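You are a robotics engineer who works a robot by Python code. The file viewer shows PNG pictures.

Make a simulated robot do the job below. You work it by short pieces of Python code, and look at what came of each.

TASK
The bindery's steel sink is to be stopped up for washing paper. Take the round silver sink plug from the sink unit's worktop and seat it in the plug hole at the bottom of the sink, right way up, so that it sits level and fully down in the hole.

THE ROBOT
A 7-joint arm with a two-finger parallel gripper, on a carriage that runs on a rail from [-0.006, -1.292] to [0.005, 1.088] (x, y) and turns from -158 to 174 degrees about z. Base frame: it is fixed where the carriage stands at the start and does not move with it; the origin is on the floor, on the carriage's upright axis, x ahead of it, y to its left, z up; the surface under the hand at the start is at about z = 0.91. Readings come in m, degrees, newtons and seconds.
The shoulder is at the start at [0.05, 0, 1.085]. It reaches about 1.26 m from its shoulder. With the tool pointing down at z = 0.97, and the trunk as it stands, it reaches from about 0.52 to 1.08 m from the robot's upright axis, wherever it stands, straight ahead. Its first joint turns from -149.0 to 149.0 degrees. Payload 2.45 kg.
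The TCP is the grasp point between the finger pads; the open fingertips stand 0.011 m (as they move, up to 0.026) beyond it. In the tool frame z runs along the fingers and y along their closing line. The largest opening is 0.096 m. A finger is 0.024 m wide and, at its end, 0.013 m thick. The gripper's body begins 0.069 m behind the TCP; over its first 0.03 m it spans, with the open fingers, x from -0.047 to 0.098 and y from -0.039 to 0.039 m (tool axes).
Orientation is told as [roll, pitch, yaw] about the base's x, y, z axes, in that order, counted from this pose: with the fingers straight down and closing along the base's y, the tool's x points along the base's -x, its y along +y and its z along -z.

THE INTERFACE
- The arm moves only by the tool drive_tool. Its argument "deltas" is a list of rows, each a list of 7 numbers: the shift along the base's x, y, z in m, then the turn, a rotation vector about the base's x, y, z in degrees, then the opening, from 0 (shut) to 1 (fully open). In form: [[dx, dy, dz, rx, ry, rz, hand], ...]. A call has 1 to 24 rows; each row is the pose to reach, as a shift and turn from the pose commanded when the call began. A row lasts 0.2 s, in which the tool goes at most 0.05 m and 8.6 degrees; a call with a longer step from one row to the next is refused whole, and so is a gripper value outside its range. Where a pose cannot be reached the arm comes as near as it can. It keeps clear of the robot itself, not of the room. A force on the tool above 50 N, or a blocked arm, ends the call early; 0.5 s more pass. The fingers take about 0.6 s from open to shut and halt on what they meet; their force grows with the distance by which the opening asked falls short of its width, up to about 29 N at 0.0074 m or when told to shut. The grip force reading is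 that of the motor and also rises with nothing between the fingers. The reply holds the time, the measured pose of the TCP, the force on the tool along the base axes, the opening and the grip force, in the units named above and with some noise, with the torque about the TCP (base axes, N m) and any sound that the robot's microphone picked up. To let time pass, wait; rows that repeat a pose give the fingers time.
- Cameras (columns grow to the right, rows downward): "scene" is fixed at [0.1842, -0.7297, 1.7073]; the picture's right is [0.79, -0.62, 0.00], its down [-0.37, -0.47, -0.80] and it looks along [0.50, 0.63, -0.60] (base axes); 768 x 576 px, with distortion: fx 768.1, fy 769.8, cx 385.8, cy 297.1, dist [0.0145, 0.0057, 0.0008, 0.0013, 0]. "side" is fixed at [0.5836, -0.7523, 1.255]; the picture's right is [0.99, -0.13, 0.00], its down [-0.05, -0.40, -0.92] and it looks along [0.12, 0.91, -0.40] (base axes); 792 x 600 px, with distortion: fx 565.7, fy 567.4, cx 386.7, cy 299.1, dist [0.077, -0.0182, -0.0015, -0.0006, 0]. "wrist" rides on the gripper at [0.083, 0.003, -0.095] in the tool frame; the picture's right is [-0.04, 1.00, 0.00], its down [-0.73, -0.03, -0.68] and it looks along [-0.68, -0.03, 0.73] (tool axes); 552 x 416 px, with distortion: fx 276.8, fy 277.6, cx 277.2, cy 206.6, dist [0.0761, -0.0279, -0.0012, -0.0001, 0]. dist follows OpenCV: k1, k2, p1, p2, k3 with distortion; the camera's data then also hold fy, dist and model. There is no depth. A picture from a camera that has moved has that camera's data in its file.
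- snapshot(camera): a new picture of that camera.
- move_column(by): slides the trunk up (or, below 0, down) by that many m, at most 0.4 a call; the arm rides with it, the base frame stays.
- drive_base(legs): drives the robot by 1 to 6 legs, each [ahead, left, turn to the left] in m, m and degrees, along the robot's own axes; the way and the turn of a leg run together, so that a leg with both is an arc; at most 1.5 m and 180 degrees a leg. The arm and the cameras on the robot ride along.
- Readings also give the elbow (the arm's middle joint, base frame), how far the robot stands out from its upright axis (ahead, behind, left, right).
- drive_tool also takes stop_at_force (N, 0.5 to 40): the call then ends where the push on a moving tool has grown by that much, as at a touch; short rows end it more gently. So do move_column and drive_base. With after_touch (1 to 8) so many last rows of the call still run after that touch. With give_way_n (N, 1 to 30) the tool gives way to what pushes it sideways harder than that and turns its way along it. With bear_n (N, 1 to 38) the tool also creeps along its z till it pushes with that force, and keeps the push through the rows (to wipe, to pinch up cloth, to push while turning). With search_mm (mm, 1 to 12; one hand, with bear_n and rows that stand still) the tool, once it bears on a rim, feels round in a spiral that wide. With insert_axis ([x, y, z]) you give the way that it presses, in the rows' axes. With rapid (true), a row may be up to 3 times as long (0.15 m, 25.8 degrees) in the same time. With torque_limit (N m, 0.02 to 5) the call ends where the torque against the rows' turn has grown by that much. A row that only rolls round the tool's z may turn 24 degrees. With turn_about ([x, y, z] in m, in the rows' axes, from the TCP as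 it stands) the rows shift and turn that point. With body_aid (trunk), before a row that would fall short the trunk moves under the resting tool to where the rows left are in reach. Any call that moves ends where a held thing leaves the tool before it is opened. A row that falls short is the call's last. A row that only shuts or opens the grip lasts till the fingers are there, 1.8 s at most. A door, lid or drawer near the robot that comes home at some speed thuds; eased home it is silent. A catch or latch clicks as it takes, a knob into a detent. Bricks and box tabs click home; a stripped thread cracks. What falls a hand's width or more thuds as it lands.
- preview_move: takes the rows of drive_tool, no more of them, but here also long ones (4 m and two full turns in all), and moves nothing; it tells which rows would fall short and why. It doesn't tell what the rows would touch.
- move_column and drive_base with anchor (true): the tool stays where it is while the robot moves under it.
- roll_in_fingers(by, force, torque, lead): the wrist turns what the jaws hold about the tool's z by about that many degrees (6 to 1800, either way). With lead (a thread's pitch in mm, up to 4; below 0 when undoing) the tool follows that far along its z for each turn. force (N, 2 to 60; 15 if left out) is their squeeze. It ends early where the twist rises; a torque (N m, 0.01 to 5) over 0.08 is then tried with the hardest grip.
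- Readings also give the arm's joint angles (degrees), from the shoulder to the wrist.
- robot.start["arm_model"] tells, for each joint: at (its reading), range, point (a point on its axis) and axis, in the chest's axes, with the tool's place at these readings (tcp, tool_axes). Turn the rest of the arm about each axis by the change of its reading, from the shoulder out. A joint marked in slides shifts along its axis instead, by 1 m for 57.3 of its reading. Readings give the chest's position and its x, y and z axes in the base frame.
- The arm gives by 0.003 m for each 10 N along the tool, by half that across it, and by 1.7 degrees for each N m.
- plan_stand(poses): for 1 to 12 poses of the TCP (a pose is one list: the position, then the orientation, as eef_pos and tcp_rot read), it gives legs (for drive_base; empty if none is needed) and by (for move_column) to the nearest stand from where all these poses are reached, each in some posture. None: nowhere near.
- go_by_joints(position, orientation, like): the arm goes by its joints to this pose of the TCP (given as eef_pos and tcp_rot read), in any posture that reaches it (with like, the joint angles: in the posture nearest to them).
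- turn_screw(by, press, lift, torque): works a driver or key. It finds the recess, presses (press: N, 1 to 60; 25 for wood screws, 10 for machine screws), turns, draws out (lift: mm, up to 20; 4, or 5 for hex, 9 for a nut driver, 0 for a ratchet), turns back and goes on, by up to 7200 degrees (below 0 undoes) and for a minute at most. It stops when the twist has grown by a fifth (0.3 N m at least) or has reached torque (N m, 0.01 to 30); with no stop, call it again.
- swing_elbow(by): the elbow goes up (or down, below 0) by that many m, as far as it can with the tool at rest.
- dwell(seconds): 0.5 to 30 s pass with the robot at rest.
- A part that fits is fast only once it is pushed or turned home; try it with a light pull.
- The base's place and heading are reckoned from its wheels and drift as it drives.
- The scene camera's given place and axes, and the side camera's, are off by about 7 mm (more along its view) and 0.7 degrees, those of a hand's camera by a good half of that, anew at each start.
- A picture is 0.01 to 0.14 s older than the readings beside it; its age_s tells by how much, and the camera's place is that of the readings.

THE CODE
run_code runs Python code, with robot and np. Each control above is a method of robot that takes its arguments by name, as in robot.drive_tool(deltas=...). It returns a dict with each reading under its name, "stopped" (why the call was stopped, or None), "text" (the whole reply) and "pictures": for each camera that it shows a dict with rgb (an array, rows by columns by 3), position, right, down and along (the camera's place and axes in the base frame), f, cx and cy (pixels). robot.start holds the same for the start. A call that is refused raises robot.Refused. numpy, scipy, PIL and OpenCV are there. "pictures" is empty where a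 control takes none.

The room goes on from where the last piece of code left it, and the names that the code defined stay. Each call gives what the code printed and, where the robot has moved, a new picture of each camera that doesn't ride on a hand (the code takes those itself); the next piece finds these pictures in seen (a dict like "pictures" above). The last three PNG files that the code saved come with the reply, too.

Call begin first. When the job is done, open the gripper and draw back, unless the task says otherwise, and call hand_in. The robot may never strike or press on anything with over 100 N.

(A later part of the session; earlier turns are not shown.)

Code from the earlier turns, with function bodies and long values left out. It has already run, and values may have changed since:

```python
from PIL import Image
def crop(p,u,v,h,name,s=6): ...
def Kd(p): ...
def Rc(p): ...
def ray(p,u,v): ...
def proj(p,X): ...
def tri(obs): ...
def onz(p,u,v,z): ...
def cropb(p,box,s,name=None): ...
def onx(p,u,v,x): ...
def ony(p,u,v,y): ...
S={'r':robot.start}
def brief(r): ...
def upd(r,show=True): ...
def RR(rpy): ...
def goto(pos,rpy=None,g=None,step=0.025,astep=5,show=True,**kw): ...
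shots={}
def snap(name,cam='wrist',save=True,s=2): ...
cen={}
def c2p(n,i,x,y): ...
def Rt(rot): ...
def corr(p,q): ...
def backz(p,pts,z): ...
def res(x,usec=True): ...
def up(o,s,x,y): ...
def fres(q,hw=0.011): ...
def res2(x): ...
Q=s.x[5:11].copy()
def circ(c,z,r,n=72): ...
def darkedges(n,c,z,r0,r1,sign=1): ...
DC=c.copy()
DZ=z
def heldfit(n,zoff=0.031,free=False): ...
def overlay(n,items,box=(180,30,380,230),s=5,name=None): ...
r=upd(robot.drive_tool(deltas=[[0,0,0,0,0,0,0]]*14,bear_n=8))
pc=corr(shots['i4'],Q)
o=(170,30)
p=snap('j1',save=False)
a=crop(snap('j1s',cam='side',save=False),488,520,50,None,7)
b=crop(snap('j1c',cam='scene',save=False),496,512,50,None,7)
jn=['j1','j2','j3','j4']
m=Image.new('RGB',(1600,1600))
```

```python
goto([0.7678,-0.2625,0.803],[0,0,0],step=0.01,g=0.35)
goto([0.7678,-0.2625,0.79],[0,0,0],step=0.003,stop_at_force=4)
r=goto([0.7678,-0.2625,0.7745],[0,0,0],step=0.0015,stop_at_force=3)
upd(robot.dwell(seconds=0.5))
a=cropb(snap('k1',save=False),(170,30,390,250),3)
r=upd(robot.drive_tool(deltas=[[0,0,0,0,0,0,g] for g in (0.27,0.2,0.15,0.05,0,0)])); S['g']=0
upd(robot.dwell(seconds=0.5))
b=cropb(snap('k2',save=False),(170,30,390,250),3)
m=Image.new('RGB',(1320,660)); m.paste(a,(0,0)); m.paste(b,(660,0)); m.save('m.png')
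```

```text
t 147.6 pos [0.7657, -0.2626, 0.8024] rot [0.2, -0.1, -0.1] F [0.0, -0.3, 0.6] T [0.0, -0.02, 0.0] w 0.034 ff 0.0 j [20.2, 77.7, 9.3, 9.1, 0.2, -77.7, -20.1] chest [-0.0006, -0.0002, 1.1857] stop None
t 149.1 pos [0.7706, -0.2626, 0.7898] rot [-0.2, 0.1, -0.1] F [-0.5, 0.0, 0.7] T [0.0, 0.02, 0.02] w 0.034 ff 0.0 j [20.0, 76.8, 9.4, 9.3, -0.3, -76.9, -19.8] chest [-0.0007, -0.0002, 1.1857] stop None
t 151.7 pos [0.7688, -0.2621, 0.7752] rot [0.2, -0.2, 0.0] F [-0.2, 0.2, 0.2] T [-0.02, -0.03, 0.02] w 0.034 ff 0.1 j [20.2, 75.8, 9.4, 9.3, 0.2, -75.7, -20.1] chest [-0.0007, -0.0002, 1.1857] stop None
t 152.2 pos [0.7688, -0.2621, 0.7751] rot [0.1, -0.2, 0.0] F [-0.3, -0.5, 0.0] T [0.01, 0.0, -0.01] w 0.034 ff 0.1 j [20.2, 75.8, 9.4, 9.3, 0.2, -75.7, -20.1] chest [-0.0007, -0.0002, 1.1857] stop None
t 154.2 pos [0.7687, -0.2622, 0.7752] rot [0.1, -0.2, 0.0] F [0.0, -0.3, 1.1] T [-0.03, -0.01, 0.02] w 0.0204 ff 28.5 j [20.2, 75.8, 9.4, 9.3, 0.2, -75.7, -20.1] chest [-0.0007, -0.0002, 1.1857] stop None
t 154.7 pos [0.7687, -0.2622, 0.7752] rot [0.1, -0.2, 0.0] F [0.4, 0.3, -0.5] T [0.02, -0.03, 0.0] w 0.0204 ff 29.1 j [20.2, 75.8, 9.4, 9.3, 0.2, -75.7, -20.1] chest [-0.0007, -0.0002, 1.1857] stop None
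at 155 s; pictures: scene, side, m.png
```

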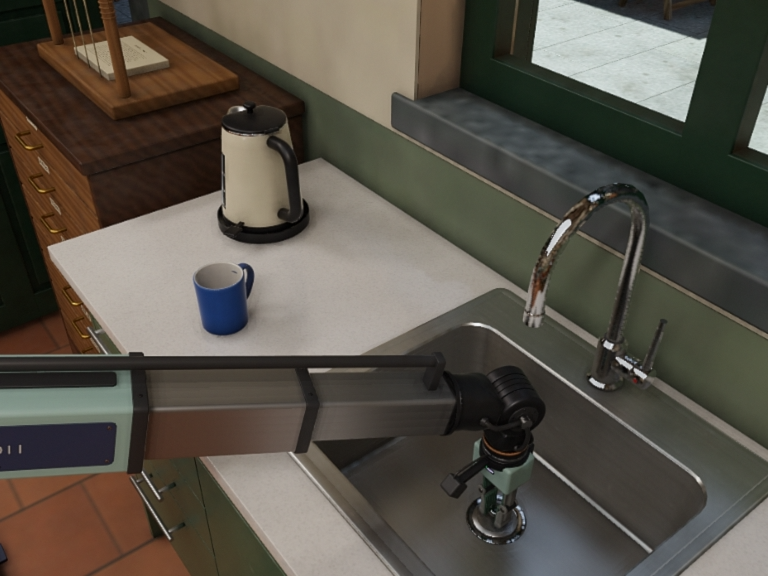

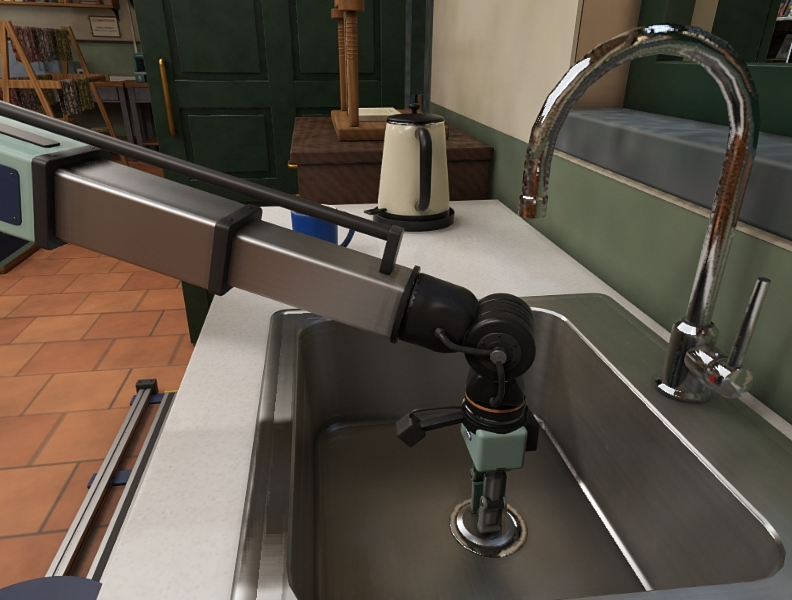

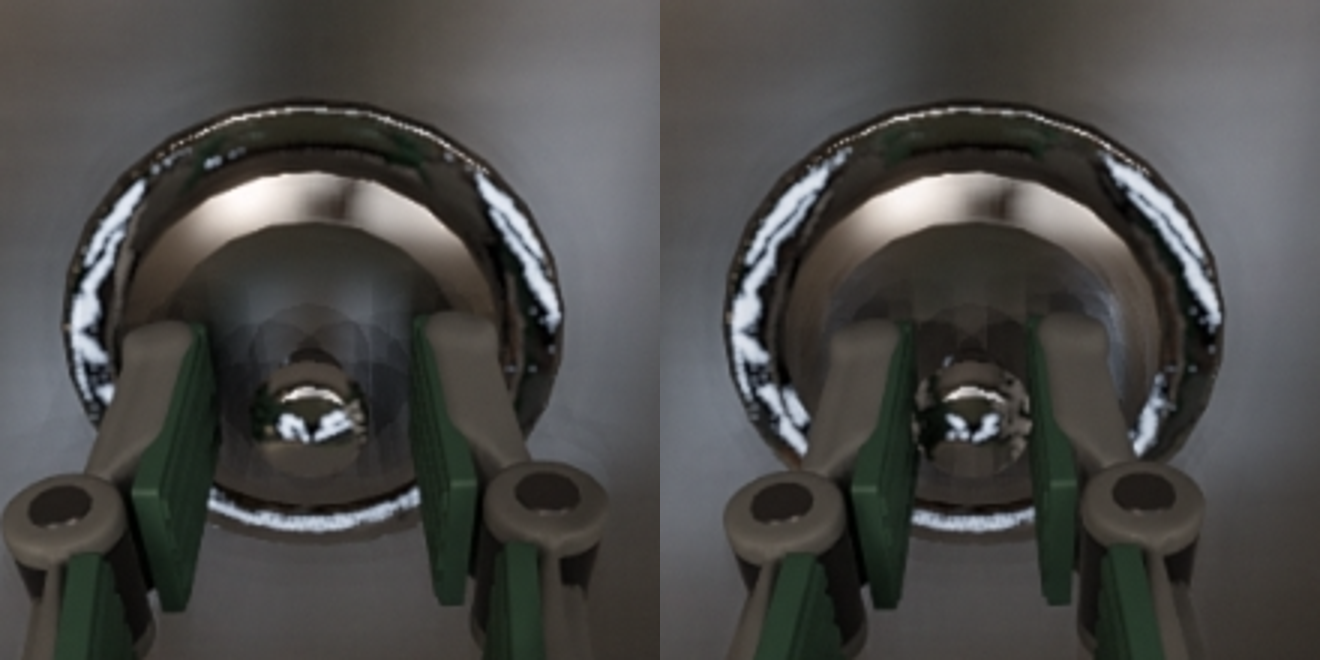

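```python
upd(robot.drive_tool(deltas=[[0.0005*i,0,0.0007,0,0,0,0] for i in range(1,7)]+[[0.003,0,0.0007,0,0,0,0]]*2,stop_at_force=5))
def views(tag):
    a=cropb(snap(tag,save=False),(170,30,390,250),3); b=crop(snap(tag+'s',cam='side',save=False),488,520,47,None,7)
    return a,b
a,b=views('k3')
upd(robot.drive_tool(deltas=[[0,0,0,0,0,0,0]]*14,bear_n=8))
upd(robot.dwell(seconds=0.6))
c_,d_=views('k4')
m=Image.new('RGB',(1320,1320)); m.paste(a,(0,0)); m.paste(b,(660,0)); m.paste(c_,(0,660)); m.paste(d_,(660,660)); m.save('m.png')
```

```text
t 156.5 pos [0.7701, -0.2614, 0.7766] rot [0.1, -0.1, 0.0] F [-0.3, -0.1, -0.9] T [0.01, 0.0, 0.02] w 0.0204 ff 28.9 j [20.0, 75.9, 9.5, 9.4, 0.2, -75.8, -19.9] chest [-0.0007, -0.0002, 1.1857] stop None
t 159.6 pos [0.7693, -0.2621, 0.7755] rot [0.1, -0.2, 0.0] F [0.5, 0.2, 8.0] T [0.01, 0.03, -0.01] w 0.0204 ff 28.6 j [20.0, 75.8, 9.5, 9.4, 0.2, -75.6, -20.0] chest [-0.0013, 0.0, 1.1857] stop None
t 160.2 pos [0.7693, -0.2621, 0.7755] rot [0.1, -0.2, 0.0] F [0.0, -0.3, 8.6] T [0.0, -0.01, 0.03] w 0.0204 ff 29.3 j [20.0, 75.8, 9.5, 9.4, 0.2, -75.6, -20.0] chest [-0.0013, 0.0, 1.1857] stop None
at 160 s; pictures: scene, side, m.png
```

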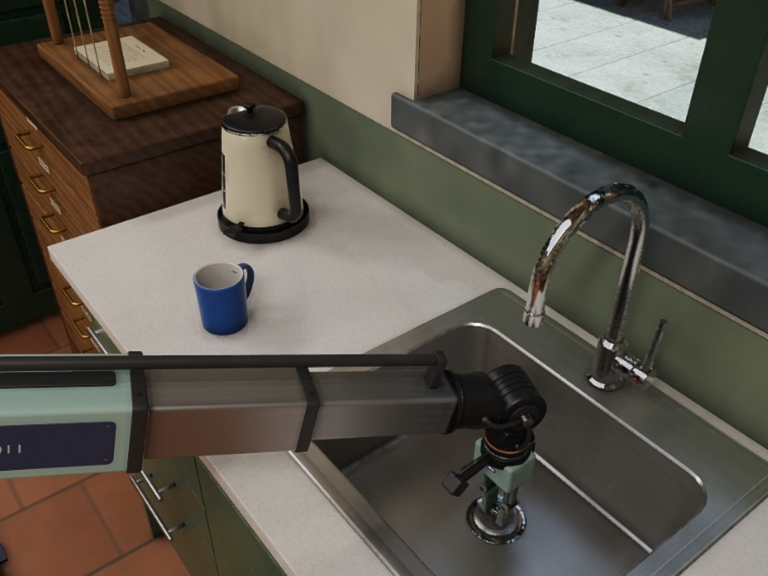

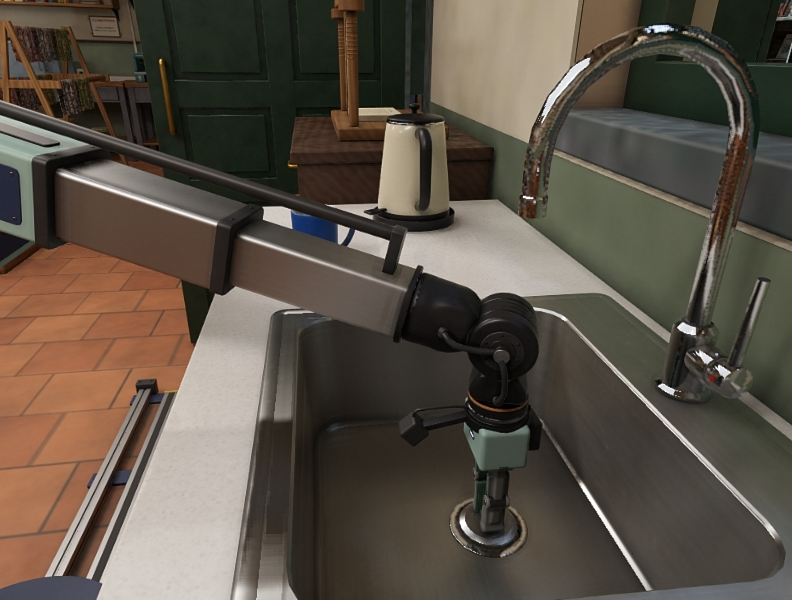

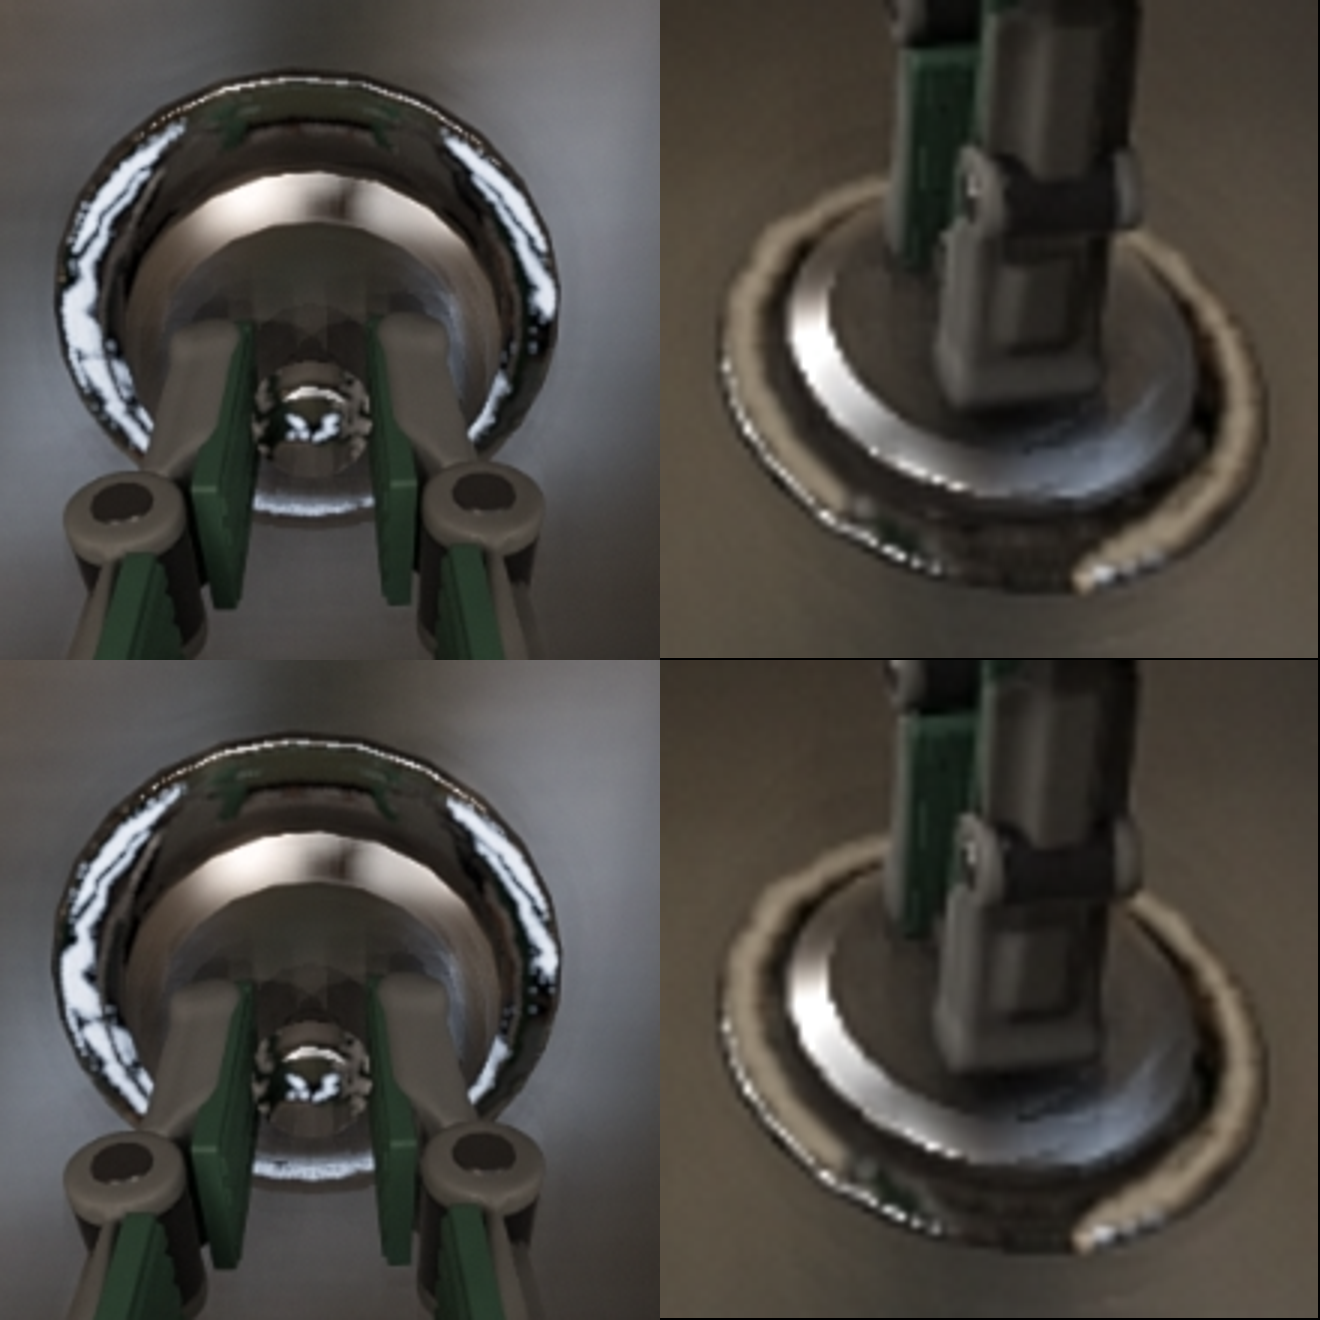

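```python
upd(robot.drive_tool(deltas=[[0,0,0.0015,0,0,0,0],[0,-0.0003,0.0026,0,0,0,0],[0,-0.0008,0.0026,0,0,0,0],[0,-0.0008,0.0026,0,0,0,0]]))
upd(robot.drive_tool(deltas=[[0,0,0,0,0,0,g] for g in (0.2,0.27,0.35,0.45,0.45)])); S['g']=0.45
upd(robot.drive_tool(deltas=[[0,0,0.005*i,0,0,0,0.45] for i in range(1,7)]+[[0,0,0.031,0,0,0,0.45]]))
upd(robot.drive_tool(deltas=[[0,0,0,0,0,0,1]]),False); S['g']=1
upd(robot.dwell(seconds=0.5),False); snap('l1',save=False)
goto([0.7708,-0.262,0.805],[0,0,-85]); upd(robot.dwell(seconds=0.5),False); snap('l2',save=False)
goto([0.7708,-0.262,0.805],[0,0,0],show=False)
m=Image.new('RGB',(1600,800))
for i,n in enumerate(['l1','l2']):
    u,v=proj(corr(shots[n],Q),[*DC,DZ])[0].round().astype(int); cen[n]=(u-100,v-110)
    im=np.array(cropb(shots[n],(cen[n][0],cen[n][1],cen[n][0]+200,cen[n][1]+200),4))
    im=(255*(im/255.)**0.65).astype(np.uint8)
    m.paste(Image.fromarray(im),((i%2)*800,0))
m.save('m2.png')
```

```text
t 161.1 pos [0.7692, -0.2622, 0.7755] rot [0.1, -0.3, 0.0] F [0.9, 0.5, 4.6] T [-0.02, -0.01, -0.04] w 0.0204 ff 28.9 j [20.0, 75.8, 9.5, 9.4, 0.2, -75.6, -20.0] chest [-0.0009, 0.0, 1.1857] stop None
t 163.3 pos [0.7691, -0.2625, 0.7758] rot [0.1, -0.2, 0.0] F [-0.1, -0.4, 0.2] T [0.0, 0.01, -0.01] w 0.0427 ff 0.0 j [20.0, 75.8, 9.5, 9.4, 0.2, -75.7, -20.0] chest [-0.0007, -0.0002, 1.1857] stop None
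t 165.3 pos [0.7707, -0.2619, 0.8056] rot [0.1, -0.2, 0.0] F [0.3, 1.1, 0.1] T [-0.01, -0.03, 0.04] w 0.0427 ff 0.1 j [20.0, 77.9, 9.3, 9.2, 0.2, -77.8, -20.0] chest [-0.0007, -0.0002, 1.1857] stop None
t 170.7 pos [0.7708, -0.2614, 0.8041] rot [0.0, -0.1, -85.0] F [-0.3, -0.5, -0.2] T [-0.02, 0.02, 0.01] w 0.096 ff 0.0 j [20.0, 77.9, 9.4, 9.2, -0.1, -77.8, 64.9] chest [-0.0007, -0.0002, 1.1857] stop None
at 175 s; pictures: scene, side, m2.png
```

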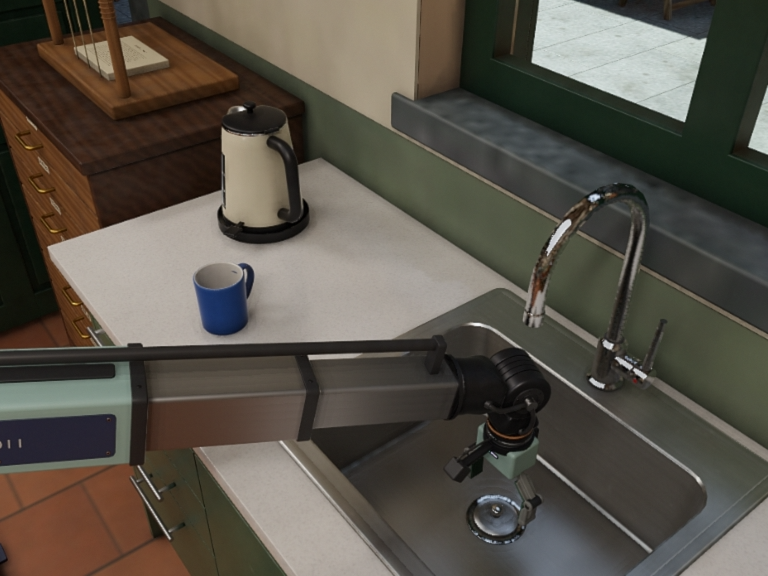

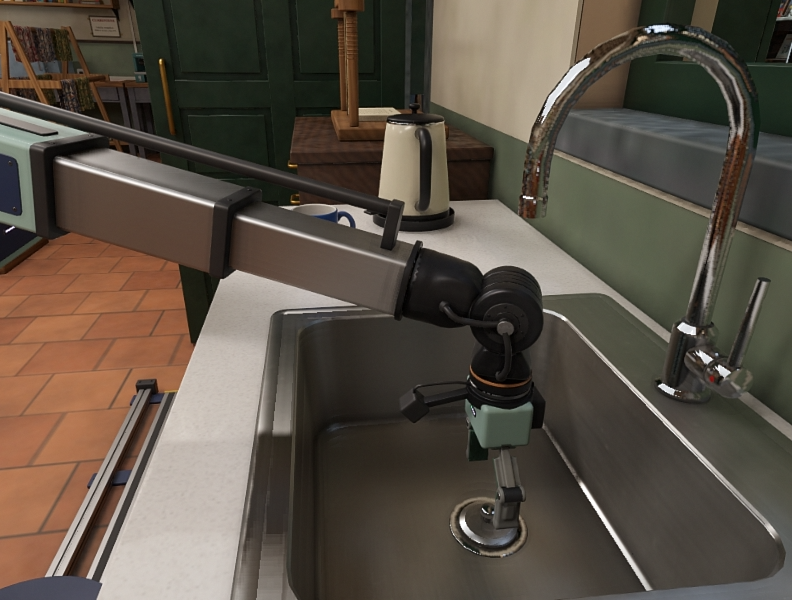

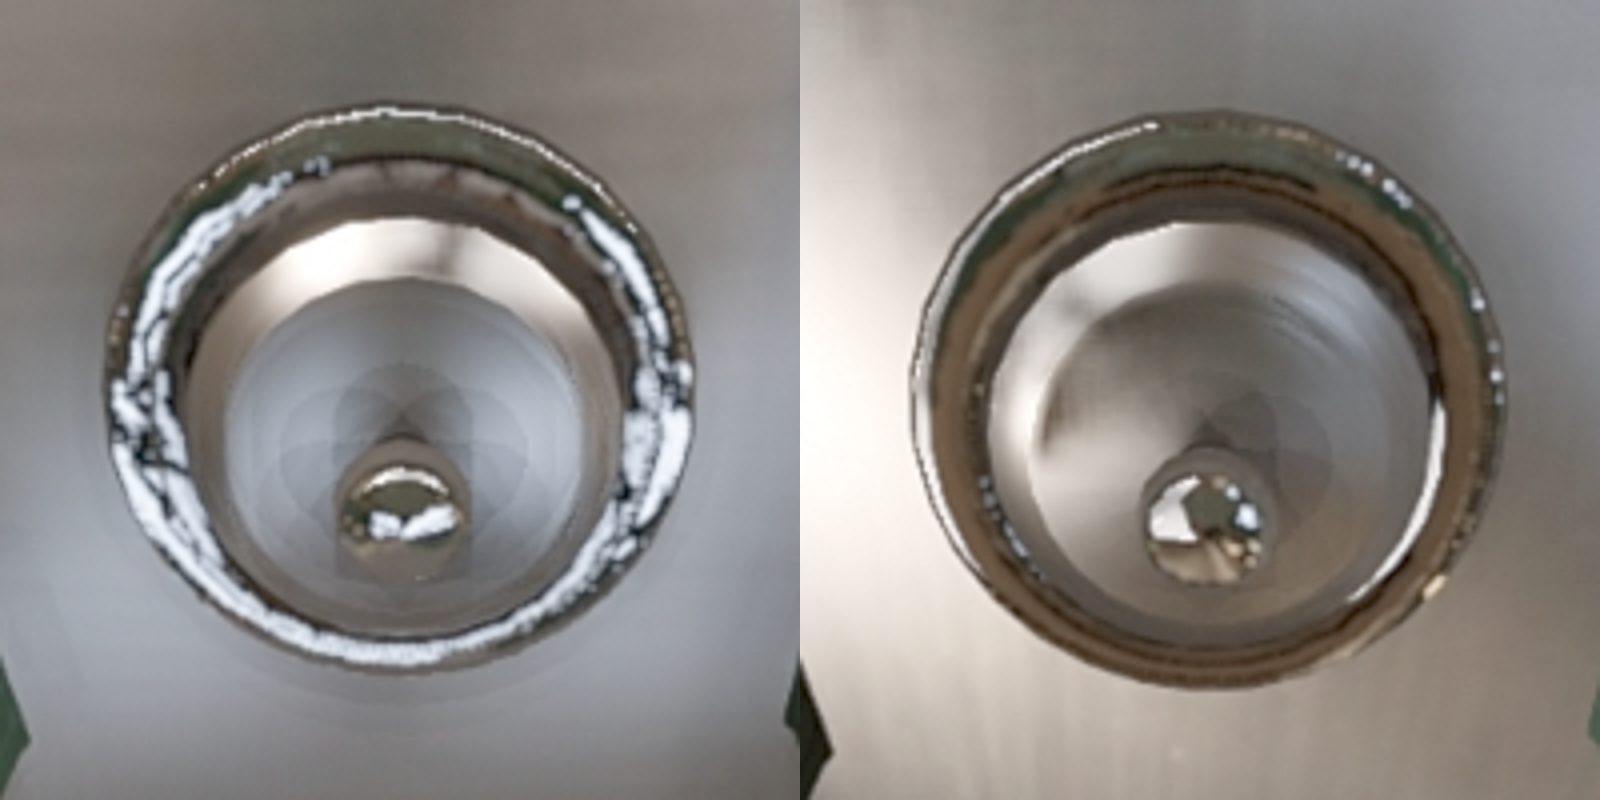

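```python
goto([0.76,-0.165,0.805],[0,0,0],g=0.21,step=0.015)
goto([0.76,-0.165,0.778],[0,0,0],step=0.005,stop_at_force=4)
r=upd(robot.drive_tool(deltas=[[0,0,-0.001*i,0,0,0,0.21] for i in range(1,21)],stop_at_force=4))
print('floor',r['eef_pos'][2]-(0.9352-0.9095),'plug underside',0.7734-(0.9432-0.9095))
goto([0.745,-0.14,0.81],[0,0,0],step=0.015)
```

```text
t 177.0 pos [0.7631, -0.1616, 0.8084] rot [-0.1, 0.2, -0.1] F [0.7, 0.2, 0.1] T [0.03, -0.01, 0.03] w 0.0204 ff 0.1 j [12.8, 77.6, 8.4, 8.3, -0.1, -77.8, -12.7] chest [-0.0007, -0.0002, 1.1857] stop None
t 178.9 pos [0.7594, -0.1687, 0.7773] rot [0.0, -0.6, -0.1] F [-0.6, 0.2, 0.7] T [0.0, 0.01, -0.01] w 0.0204 ff 0.0 j [13.4, 75.2, 8.4, 8.3, 0.2, -74.7, -13.4] chest [-0.0007, -0.0002, 1.1857] stop None
t 182.1 pos [0.759, -0.1672, 0.7668] rot [-0.1, -0.6, -0.1] F [0.4, 0.6, 0.6] T [-0.02, 0.04, 0.01] w 0.0204 ff 0.5 j [13.3, 74.4, 8.5, 8.4, 0.2, -74.0, -13.3] chest [-0.0008, -0.0002, 1.1856] stop stopped in row 14: the force on the tool changed by as much as was asked; the commanded pose now lies on the row's line, as far along as the tool got
floor 0.7411 plug underside 0.7396999999999999
t 183.5 pos [0.7469, -0.1416, 0.8121] rot [0.2, 0.6, 0.0] F [-0.4, -0.4, 0.3] T [-0.02, 0.0, -0.01] w 0.0204 ff 0.1 j [11.5, 77.5, 7.8, 7.7, 0.1, -78.1, -11.5] chest [-0.0007, -0.0002, 1.1857] stop None
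at 184 s; pictures: scene, side
```

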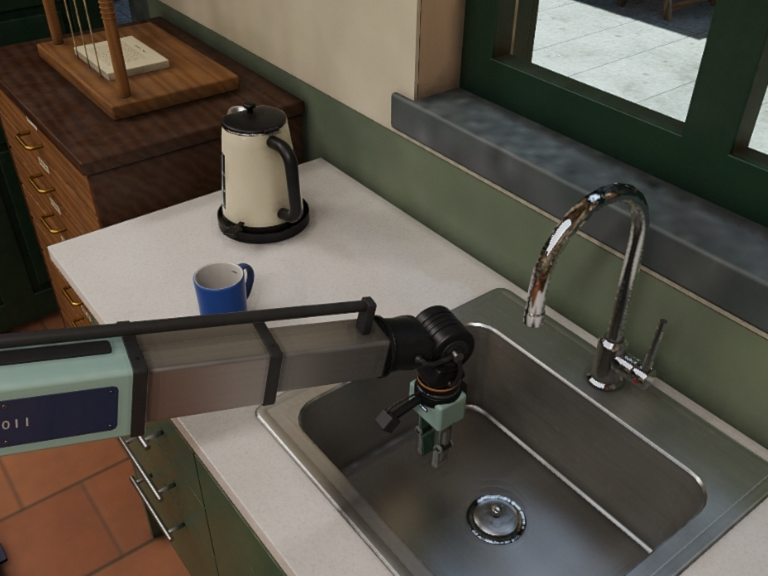

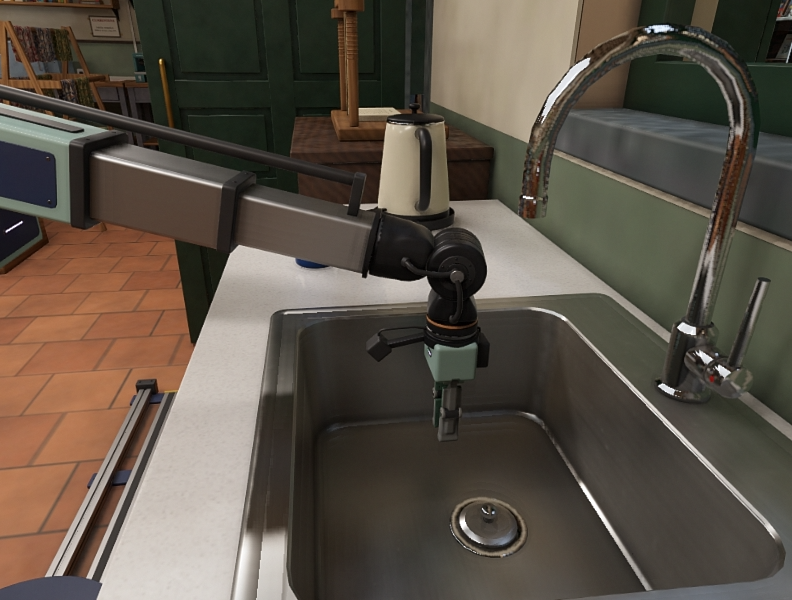

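```python
goto([0.735,-0.13,1.02],[0,0,0],step=0.02)
goto([0.72,0.08,1.16],[0,0,0],g=1)
upd(robot.dwell(seconds=1.5))
a=crop(snap('zs',cam='side',save=False),488,524,50,None,7); b=crop(snap('zc',cam='scene',save=False),496,516,50,None,7)
m=Image.new('RGB',(1400,700)); m.paste(a,(0,0)); m.paste(b,(700,0)); m.save('m.png')
```

```text
t 186.2 pos [0.733, -0.1265, 1.0186] rot [-0.1, 0.1, 0.0] F [0.2, 0.6, 0.2] T [-0.01, 0.04, 0.02] w 0.0204 ff 0.2 j [10.5, 94.1, 6.8, 6.7, -0.1, -94.2, -10.5] chest [-0.0006, -0.0002, 1.1857] stop None
t 188.9 pos [0.7191, 0.0795, 1.163] rot [-0.1, -0.4, 0.1] F [-0.2, -0.9, 0.6] T [-0.04, 0.02, -0.02] w 0.096 ff 0.2 j [-6.8, 106.0, 6.9, 6.8, -0.2, -105.6, 6.7] chest [-0.0007, -0.0002, 1.1857] stop None
t 190.4 pos [0.7191, 0.0795, 1.1626] rot [0.0, -0.4, 0.1] F [0.8, -0.3, -0.2] T [0.0, 0.05, 0.02] w 0.096 ff 0.0 j [-6.8, 106.0, 6.9, 6.8, -0.1, -105.6, 6.6] chest [-0.0007, -0.0002, 1.1857] stop None
at 190 s; pictures: scene, side, m.png
```

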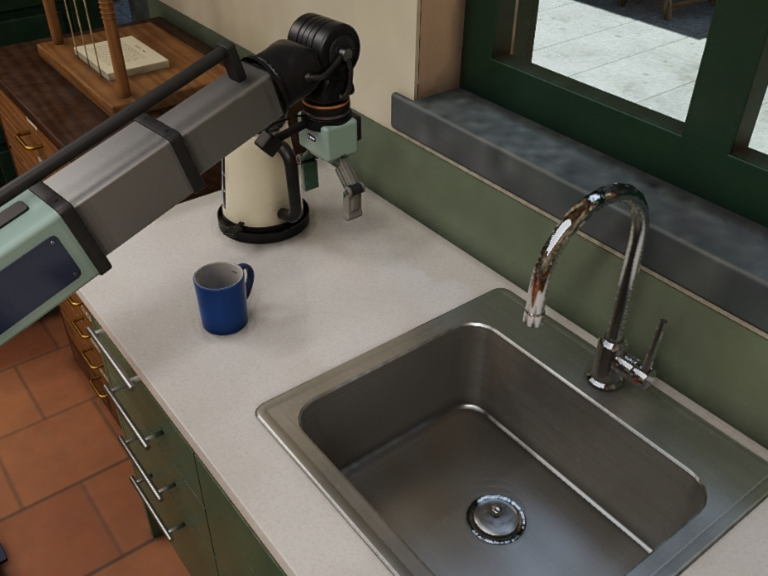

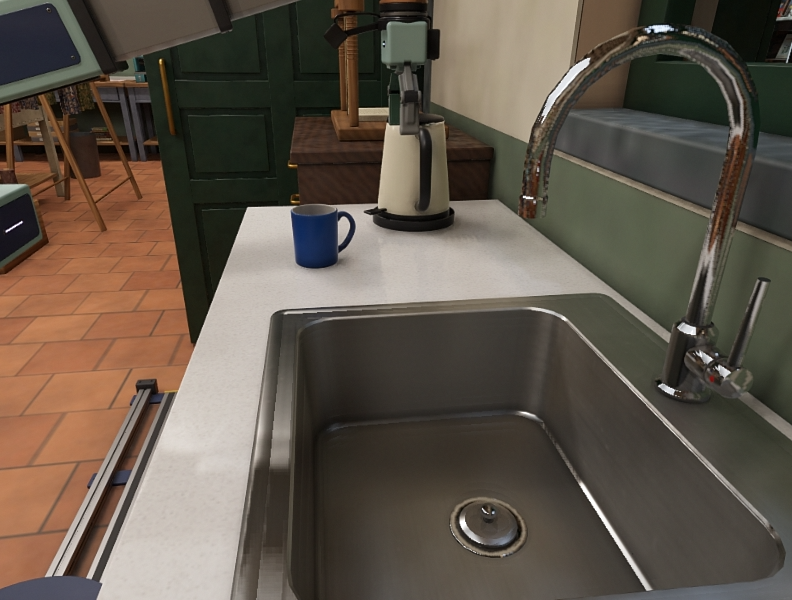

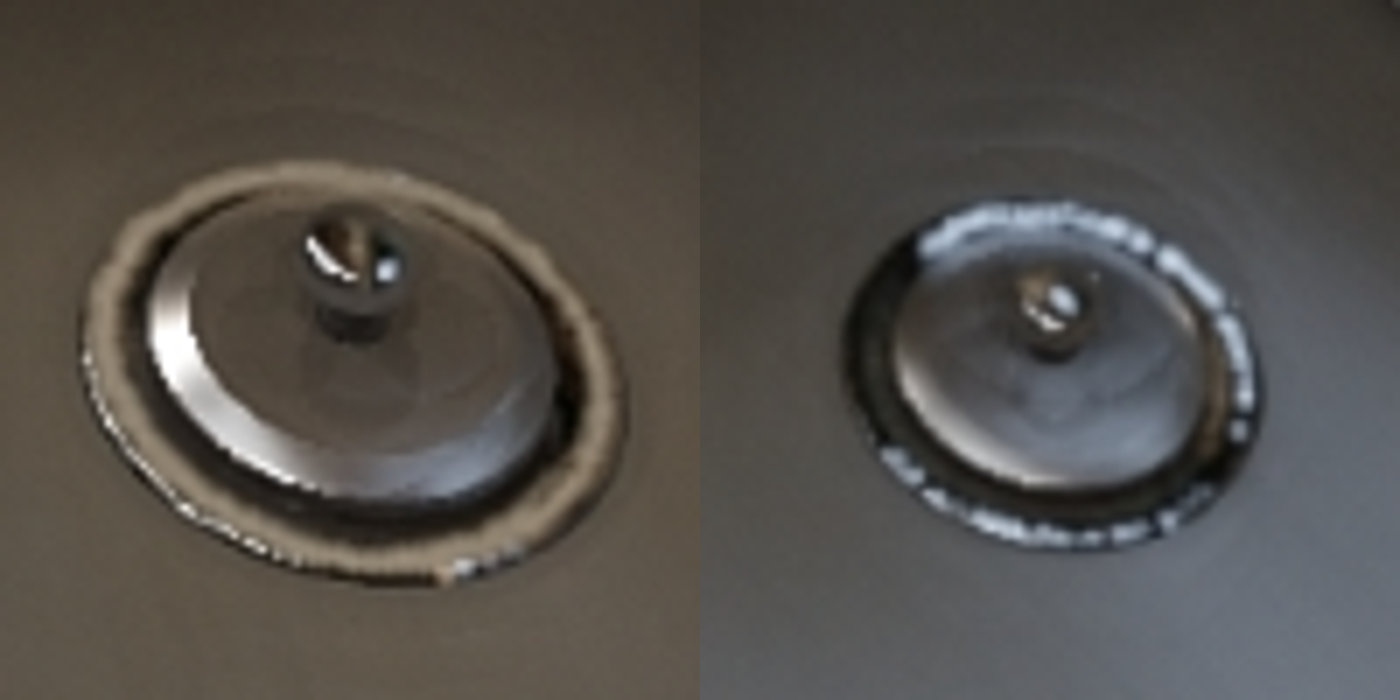

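Request:
hand_in()

```text
Handed in.
```

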